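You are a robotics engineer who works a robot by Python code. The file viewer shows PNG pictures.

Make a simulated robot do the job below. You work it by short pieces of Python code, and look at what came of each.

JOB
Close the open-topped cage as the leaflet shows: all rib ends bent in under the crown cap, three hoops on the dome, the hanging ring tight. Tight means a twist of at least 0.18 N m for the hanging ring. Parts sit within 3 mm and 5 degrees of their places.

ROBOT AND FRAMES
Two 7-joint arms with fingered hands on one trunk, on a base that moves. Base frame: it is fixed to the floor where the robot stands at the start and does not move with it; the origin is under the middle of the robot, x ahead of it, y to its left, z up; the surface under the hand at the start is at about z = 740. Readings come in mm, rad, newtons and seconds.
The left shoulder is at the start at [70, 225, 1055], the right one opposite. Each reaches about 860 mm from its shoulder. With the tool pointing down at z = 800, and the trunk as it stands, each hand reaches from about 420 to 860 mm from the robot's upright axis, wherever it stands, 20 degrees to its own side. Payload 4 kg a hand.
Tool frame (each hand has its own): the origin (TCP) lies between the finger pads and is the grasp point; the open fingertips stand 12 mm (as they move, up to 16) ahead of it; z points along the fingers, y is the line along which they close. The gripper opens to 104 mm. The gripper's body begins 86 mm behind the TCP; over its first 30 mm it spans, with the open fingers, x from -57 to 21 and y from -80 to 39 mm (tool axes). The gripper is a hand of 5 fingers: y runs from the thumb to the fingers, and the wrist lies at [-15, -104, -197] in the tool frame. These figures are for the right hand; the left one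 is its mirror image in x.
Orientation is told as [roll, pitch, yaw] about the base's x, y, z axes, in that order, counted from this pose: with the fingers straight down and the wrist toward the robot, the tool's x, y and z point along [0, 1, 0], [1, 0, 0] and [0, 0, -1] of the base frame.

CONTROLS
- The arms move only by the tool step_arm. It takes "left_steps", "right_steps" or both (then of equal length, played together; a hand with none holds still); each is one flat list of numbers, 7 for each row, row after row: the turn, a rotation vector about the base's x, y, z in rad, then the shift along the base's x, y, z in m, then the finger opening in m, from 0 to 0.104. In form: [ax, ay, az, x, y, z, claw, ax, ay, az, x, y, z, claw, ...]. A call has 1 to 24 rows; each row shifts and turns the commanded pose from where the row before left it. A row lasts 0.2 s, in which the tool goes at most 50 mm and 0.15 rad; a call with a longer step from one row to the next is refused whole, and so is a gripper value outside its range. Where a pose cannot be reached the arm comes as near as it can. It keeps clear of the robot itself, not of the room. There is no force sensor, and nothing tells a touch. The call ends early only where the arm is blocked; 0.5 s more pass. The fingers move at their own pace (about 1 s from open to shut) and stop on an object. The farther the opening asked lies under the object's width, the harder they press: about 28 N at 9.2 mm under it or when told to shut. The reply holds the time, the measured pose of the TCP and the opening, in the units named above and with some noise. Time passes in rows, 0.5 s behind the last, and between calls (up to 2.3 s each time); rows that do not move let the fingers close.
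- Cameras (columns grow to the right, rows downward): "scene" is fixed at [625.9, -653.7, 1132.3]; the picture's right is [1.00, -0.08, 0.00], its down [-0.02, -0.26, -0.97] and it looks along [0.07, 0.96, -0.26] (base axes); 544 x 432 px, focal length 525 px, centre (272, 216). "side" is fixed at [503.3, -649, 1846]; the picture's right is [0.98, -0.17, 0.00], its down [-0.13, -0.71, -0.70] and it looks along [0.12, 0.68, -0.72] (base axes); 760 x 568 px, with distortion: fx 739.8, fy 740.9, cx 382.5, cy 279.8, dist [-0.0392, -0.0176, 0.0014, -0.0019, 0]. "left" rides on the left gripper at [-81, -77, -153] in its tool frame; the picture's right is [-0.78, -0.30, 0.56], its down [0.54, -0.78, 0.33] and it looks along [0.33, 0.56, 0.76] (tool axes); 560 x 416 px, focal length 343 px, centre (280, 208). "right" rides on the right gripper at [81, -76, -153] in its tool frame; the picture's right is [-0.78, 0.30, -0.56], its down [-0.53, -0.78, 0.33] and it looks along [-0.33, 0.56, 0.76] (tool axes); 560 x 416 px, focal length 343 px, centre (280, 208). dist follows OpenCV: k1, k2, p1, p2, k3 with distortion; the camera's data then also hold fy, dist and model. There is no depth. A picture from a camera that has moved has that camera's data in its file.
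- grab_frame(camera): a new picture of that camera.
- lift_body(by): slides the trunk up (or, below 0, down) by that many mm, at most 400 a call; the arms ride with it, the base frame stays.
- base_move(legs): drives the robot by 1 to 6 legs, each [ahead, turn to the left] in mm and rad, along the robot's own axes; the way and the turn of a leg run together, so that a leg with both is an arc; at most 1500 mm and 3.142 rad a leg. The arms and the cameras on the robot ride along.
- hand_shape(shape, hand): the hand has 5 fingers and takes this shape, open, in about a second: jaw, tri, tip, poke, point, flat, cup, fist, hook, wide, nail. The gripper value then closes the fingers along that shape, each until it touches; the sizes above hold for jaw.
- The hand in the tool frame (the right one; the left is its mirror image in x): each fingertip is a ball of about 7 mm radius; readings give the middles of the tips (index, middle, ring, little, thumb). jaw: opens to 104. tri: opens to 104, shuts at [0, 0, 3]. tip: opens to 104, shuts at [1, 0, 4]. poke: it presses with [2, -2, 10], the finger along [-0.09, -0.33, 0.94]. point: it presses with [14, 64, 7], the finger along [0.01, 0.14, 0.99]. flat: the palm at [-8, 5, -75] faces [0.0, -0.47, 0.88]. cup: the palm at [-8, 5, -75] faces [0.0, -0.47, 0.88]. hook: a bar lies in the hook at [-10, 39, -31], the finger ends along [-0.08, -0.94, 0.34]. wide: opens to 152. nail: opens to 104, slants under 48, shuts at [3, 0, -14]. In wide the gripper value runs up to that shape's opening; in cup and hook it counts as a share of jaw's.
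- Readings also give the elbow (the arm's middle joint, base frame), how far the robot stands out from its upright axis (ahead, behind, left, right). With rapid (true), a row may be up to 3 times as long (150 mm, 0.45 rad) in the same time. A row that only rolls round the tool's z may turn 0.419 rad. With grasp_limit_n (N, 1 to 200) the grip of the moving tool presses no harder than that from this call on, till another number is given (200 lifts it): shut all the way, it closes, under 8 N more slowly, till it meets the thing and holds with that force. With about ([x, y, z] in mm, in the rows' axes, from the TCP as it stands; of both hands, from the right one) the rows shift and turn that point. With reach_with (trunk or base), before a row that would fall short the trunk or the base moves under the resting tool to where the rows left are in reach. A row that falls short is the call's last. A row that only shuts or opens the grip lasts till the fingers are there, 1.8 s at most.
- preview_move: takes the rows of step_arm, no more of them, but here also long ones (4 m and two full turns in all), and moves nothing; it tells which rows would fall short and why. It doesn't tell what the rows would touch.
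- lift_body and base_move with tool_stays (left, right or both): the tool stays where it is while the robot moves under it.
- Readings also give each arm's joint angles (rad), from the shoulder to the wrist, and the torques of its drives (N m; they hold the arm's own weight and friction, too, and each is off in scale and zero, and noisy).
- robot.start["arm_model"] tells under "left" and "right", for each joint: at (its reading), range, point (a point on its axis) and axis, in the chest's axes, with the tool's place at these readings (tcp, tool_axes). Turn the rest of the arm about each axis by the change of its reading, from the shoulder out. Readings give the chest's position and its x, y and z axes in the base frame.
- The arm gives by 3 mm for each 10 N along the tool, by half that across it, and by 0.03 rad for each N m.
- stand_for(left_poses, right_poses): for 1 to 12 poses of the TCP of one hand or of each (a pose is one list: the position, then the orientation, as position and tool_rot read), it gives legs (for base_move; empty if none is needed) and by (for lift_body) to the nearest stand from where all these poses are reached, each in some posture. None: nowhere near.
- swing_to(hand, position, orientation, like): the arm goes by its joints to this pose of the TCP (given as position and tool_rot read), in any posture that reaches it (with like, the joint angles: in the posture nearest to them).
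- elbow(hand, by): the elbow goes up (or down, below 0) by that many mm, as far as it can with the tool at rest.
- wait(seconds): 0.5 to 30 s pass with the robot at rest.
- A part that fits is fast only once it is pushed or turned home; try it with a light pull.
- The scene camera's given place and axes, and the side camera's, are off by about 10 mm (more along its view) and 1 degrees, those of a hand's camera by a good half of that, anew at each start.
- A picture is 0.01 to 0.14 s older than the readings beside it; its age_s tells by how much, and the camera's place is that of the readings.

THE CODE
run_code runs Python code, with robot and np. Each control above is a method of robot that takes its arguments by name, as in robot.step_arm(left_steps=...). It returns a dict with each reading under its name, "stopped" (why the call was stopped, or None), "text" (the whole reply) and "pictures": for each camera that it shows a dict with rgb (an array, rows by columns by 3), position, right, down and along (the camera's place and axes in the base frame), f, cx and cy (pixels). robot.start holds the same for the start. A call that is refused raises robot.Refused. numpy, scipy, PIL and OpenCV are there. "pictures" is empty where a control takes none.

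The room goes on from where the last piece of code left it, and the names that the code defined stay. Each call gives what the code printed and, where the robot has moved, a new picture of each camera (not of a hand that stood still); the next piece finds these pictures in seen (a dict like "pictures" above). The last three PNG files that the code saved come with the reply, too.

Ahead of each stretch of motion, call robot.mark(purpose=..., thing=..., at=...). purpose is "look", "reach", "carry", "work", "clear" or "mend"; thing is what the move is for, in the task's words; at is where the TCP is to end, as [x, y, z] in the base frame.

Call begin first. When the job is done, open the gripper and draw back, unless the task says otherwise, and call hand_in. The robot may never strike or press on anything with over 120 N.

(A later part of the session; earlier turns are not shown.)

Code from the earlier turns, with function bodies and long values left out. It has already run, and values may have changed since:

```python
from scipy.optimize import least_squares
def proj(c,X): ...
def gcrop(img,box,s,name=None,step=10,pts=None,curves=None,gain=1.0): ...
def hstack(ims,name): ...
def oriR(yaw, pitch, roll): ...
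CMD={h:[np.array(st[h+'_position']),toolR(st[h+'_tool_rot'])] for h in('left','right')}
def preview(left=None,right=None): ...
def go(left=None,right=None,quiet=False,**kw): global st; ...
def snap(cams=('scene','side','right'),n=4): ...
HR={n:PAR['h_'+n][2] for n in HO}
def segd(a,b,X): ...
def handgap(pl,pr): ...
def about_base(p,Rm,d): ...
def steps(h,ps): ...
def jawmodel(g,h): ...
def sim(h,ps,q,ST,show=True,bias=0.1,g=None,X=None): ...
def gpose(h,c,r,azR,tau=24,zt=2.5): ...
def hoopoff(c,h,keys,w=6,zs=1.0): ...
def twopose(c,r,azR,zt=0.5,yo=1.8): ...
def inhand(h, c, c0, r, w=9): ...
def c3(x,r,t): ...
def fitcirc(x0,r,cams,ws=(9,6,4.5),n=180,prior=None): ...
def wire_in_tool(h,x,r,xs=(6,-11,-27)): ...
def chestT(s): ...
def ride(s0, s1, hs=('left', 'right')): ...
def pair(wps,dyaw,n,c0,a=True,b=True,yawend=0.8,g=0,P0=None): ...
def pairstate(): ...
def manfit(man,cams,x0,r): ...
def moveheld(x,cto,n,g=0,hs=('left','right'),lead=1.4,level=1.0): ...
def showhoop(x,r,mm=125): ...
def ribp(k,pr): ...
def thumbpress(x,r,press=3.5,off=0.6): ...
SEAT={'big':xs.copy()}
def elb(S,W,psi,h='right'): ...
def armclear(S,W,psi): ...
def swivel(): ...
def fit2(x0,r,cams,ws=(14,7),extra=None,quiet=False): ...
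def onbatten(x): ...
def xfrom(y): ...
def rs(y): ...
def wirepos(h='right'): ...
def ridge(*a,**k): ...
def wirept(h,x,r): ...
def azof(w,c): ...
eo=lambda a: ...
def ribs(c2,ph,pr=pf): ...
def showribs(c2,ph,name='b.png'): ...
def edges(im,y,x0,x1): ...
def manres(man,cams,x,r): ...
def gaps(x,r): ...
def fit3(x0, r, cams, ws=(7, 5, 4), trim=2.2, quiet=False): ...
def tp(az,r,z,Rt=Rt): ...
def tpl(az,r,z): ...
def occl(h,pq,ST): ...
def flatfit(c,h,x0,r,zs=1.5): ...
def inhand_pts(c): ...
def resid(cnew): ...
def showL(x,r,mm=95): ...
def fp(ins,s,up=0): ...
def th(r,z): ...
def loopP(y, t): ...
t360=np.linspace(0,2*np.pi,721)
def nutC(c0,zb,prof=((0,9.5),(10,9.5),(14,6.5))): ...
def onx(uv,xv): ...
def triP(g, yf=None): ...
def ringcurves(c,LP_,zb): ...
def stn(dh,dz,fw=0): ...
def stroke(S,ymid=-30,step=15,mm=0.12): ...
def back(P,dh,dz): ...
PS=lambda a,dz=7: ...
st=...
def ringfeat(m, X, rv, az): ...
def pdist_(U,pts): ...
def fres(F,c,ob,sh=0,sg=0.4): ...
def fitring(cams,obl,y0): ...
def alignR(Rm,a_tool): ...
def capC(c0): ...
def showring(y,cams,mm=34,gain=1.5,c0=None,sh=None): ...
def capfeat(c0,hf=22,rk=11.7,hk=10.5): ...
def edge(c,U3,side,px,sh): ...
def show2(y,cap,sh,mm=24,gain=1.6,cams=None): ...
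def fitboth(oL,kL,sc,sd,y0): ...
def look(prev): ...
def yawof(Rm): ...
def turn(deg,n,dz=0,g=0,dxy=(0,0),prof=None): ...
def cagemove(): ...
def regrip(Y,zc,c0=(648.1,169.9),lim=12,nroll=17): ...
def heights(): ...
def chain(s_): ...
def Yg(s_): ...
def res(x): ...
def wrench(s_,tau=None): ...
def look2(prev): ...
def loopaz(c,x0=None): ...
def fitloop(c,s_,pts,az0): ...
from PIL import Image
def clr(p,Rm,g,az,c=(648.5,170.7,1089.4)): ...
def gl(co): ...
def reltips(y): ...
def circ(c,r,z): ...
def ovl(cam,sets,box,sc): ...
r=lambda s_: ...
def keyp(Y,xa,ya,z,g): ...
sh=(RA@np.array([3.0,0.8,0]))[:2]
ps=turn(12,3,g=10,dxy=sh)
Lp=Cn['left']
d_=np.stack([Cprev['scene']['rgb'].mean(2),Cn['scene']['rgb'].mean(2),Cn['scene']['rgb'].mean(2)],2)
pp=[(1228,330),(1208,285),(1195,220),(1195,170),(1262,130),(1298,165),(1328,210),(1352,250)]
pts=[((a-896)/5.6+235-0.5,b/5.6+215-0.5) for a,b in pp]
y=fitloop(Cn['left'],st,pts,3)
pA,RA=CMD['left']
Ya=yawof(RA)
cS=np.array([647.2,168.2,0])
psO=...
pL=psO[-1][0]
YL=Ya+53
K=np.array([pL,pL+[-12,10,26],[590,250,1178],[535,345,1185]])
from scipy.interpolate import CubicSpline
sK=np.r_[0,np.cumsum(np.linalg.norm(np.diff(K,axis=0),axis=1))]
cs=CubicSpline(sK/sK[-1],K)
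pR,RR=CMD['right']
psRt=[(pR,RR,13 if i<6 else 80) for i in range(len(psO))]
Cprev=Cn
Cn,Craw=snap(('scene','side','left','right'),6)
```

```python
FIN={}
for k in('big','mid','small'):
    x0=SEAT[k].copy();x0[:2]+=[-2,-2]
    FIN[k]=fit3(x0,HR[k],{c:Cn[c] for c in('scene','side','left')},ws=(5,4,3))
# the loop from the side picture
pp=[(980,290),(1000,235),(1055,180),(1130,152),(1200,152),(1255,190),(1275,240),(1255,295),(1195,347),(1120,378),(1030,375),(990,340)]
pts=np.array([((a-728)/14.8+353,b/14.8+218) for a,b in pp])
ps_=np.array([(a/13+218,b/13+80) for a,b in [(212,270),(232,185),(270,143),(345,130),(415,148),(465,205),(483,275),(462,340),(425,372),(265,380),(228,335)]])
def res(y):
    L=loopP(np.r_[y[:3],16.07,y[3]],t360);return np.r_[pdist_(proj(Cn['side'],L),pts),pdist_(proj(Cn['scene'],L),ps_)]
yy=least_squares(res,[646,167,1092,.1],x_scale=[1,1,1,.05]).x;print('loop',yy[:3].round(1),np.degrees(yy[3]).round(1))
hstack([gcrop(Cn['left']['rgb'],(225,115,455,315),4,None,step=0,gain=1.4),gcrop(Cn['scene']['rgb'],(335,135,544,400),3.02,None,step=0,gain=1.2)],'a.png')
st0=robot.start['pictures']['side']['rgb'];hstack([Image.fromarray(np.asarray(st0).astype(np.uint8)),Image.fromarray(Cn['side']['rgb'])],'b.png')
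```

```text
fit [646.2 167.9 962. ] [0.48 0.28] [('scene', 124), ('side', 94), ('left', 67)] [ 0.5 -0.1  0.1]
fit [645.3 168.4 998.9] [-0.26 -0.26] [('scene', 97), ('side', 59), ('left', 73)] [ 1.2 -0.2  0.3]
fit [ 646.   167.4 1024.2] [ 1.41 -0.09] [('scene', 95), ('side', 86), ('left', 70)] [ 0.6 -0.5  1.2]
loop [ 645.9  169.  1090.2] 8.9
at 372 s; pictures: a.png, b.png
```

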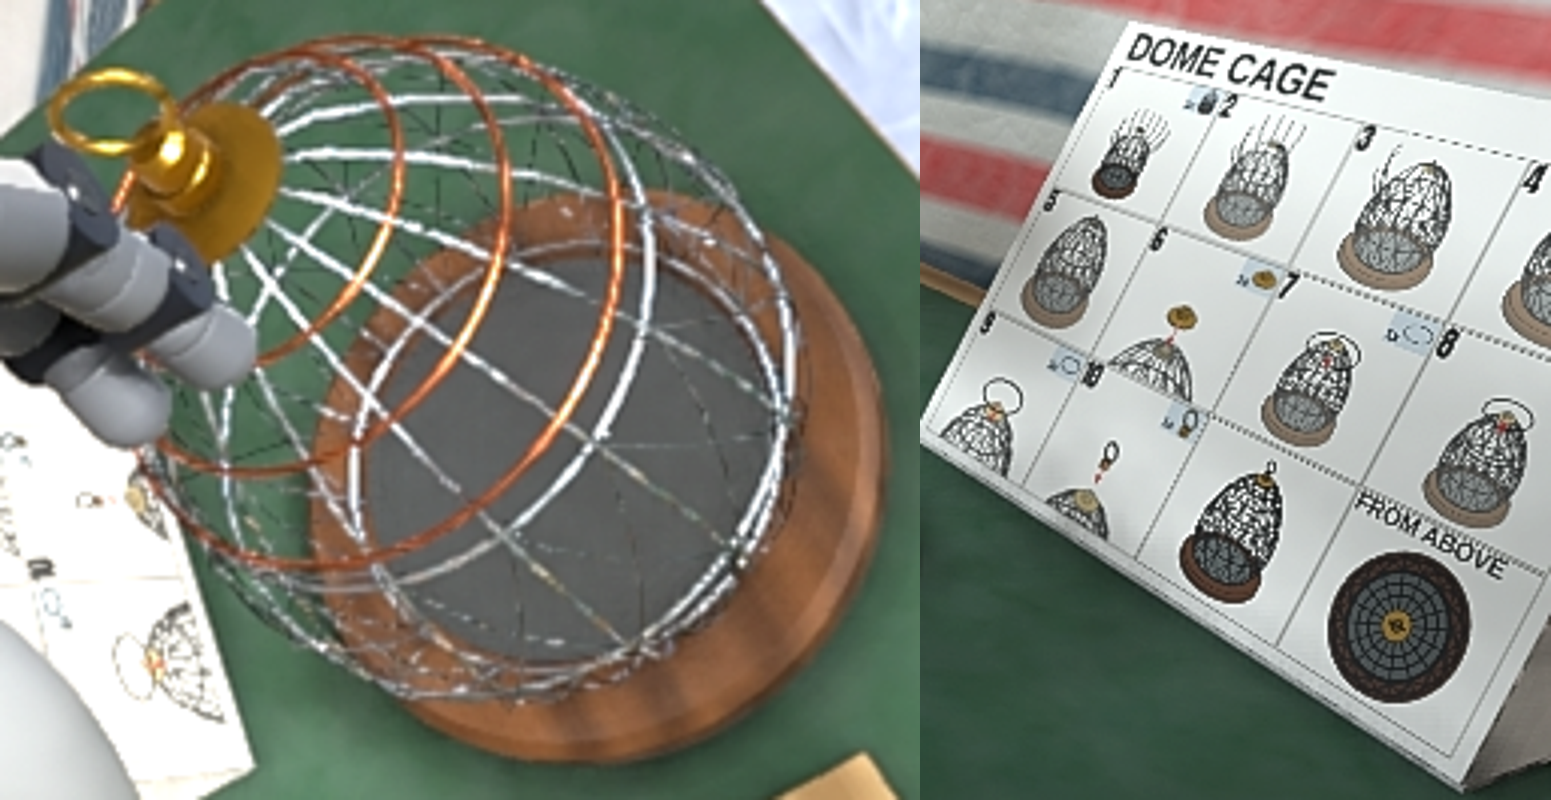

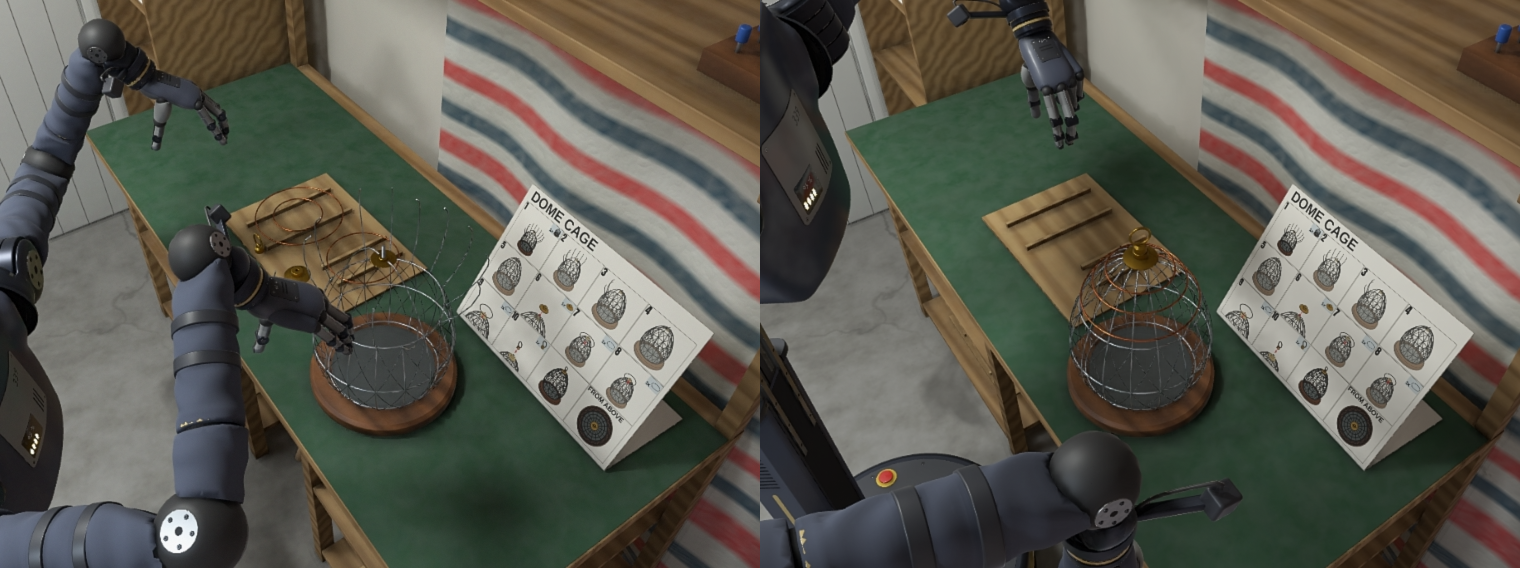

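Request:
hand_in()

```text
Handed in.
```

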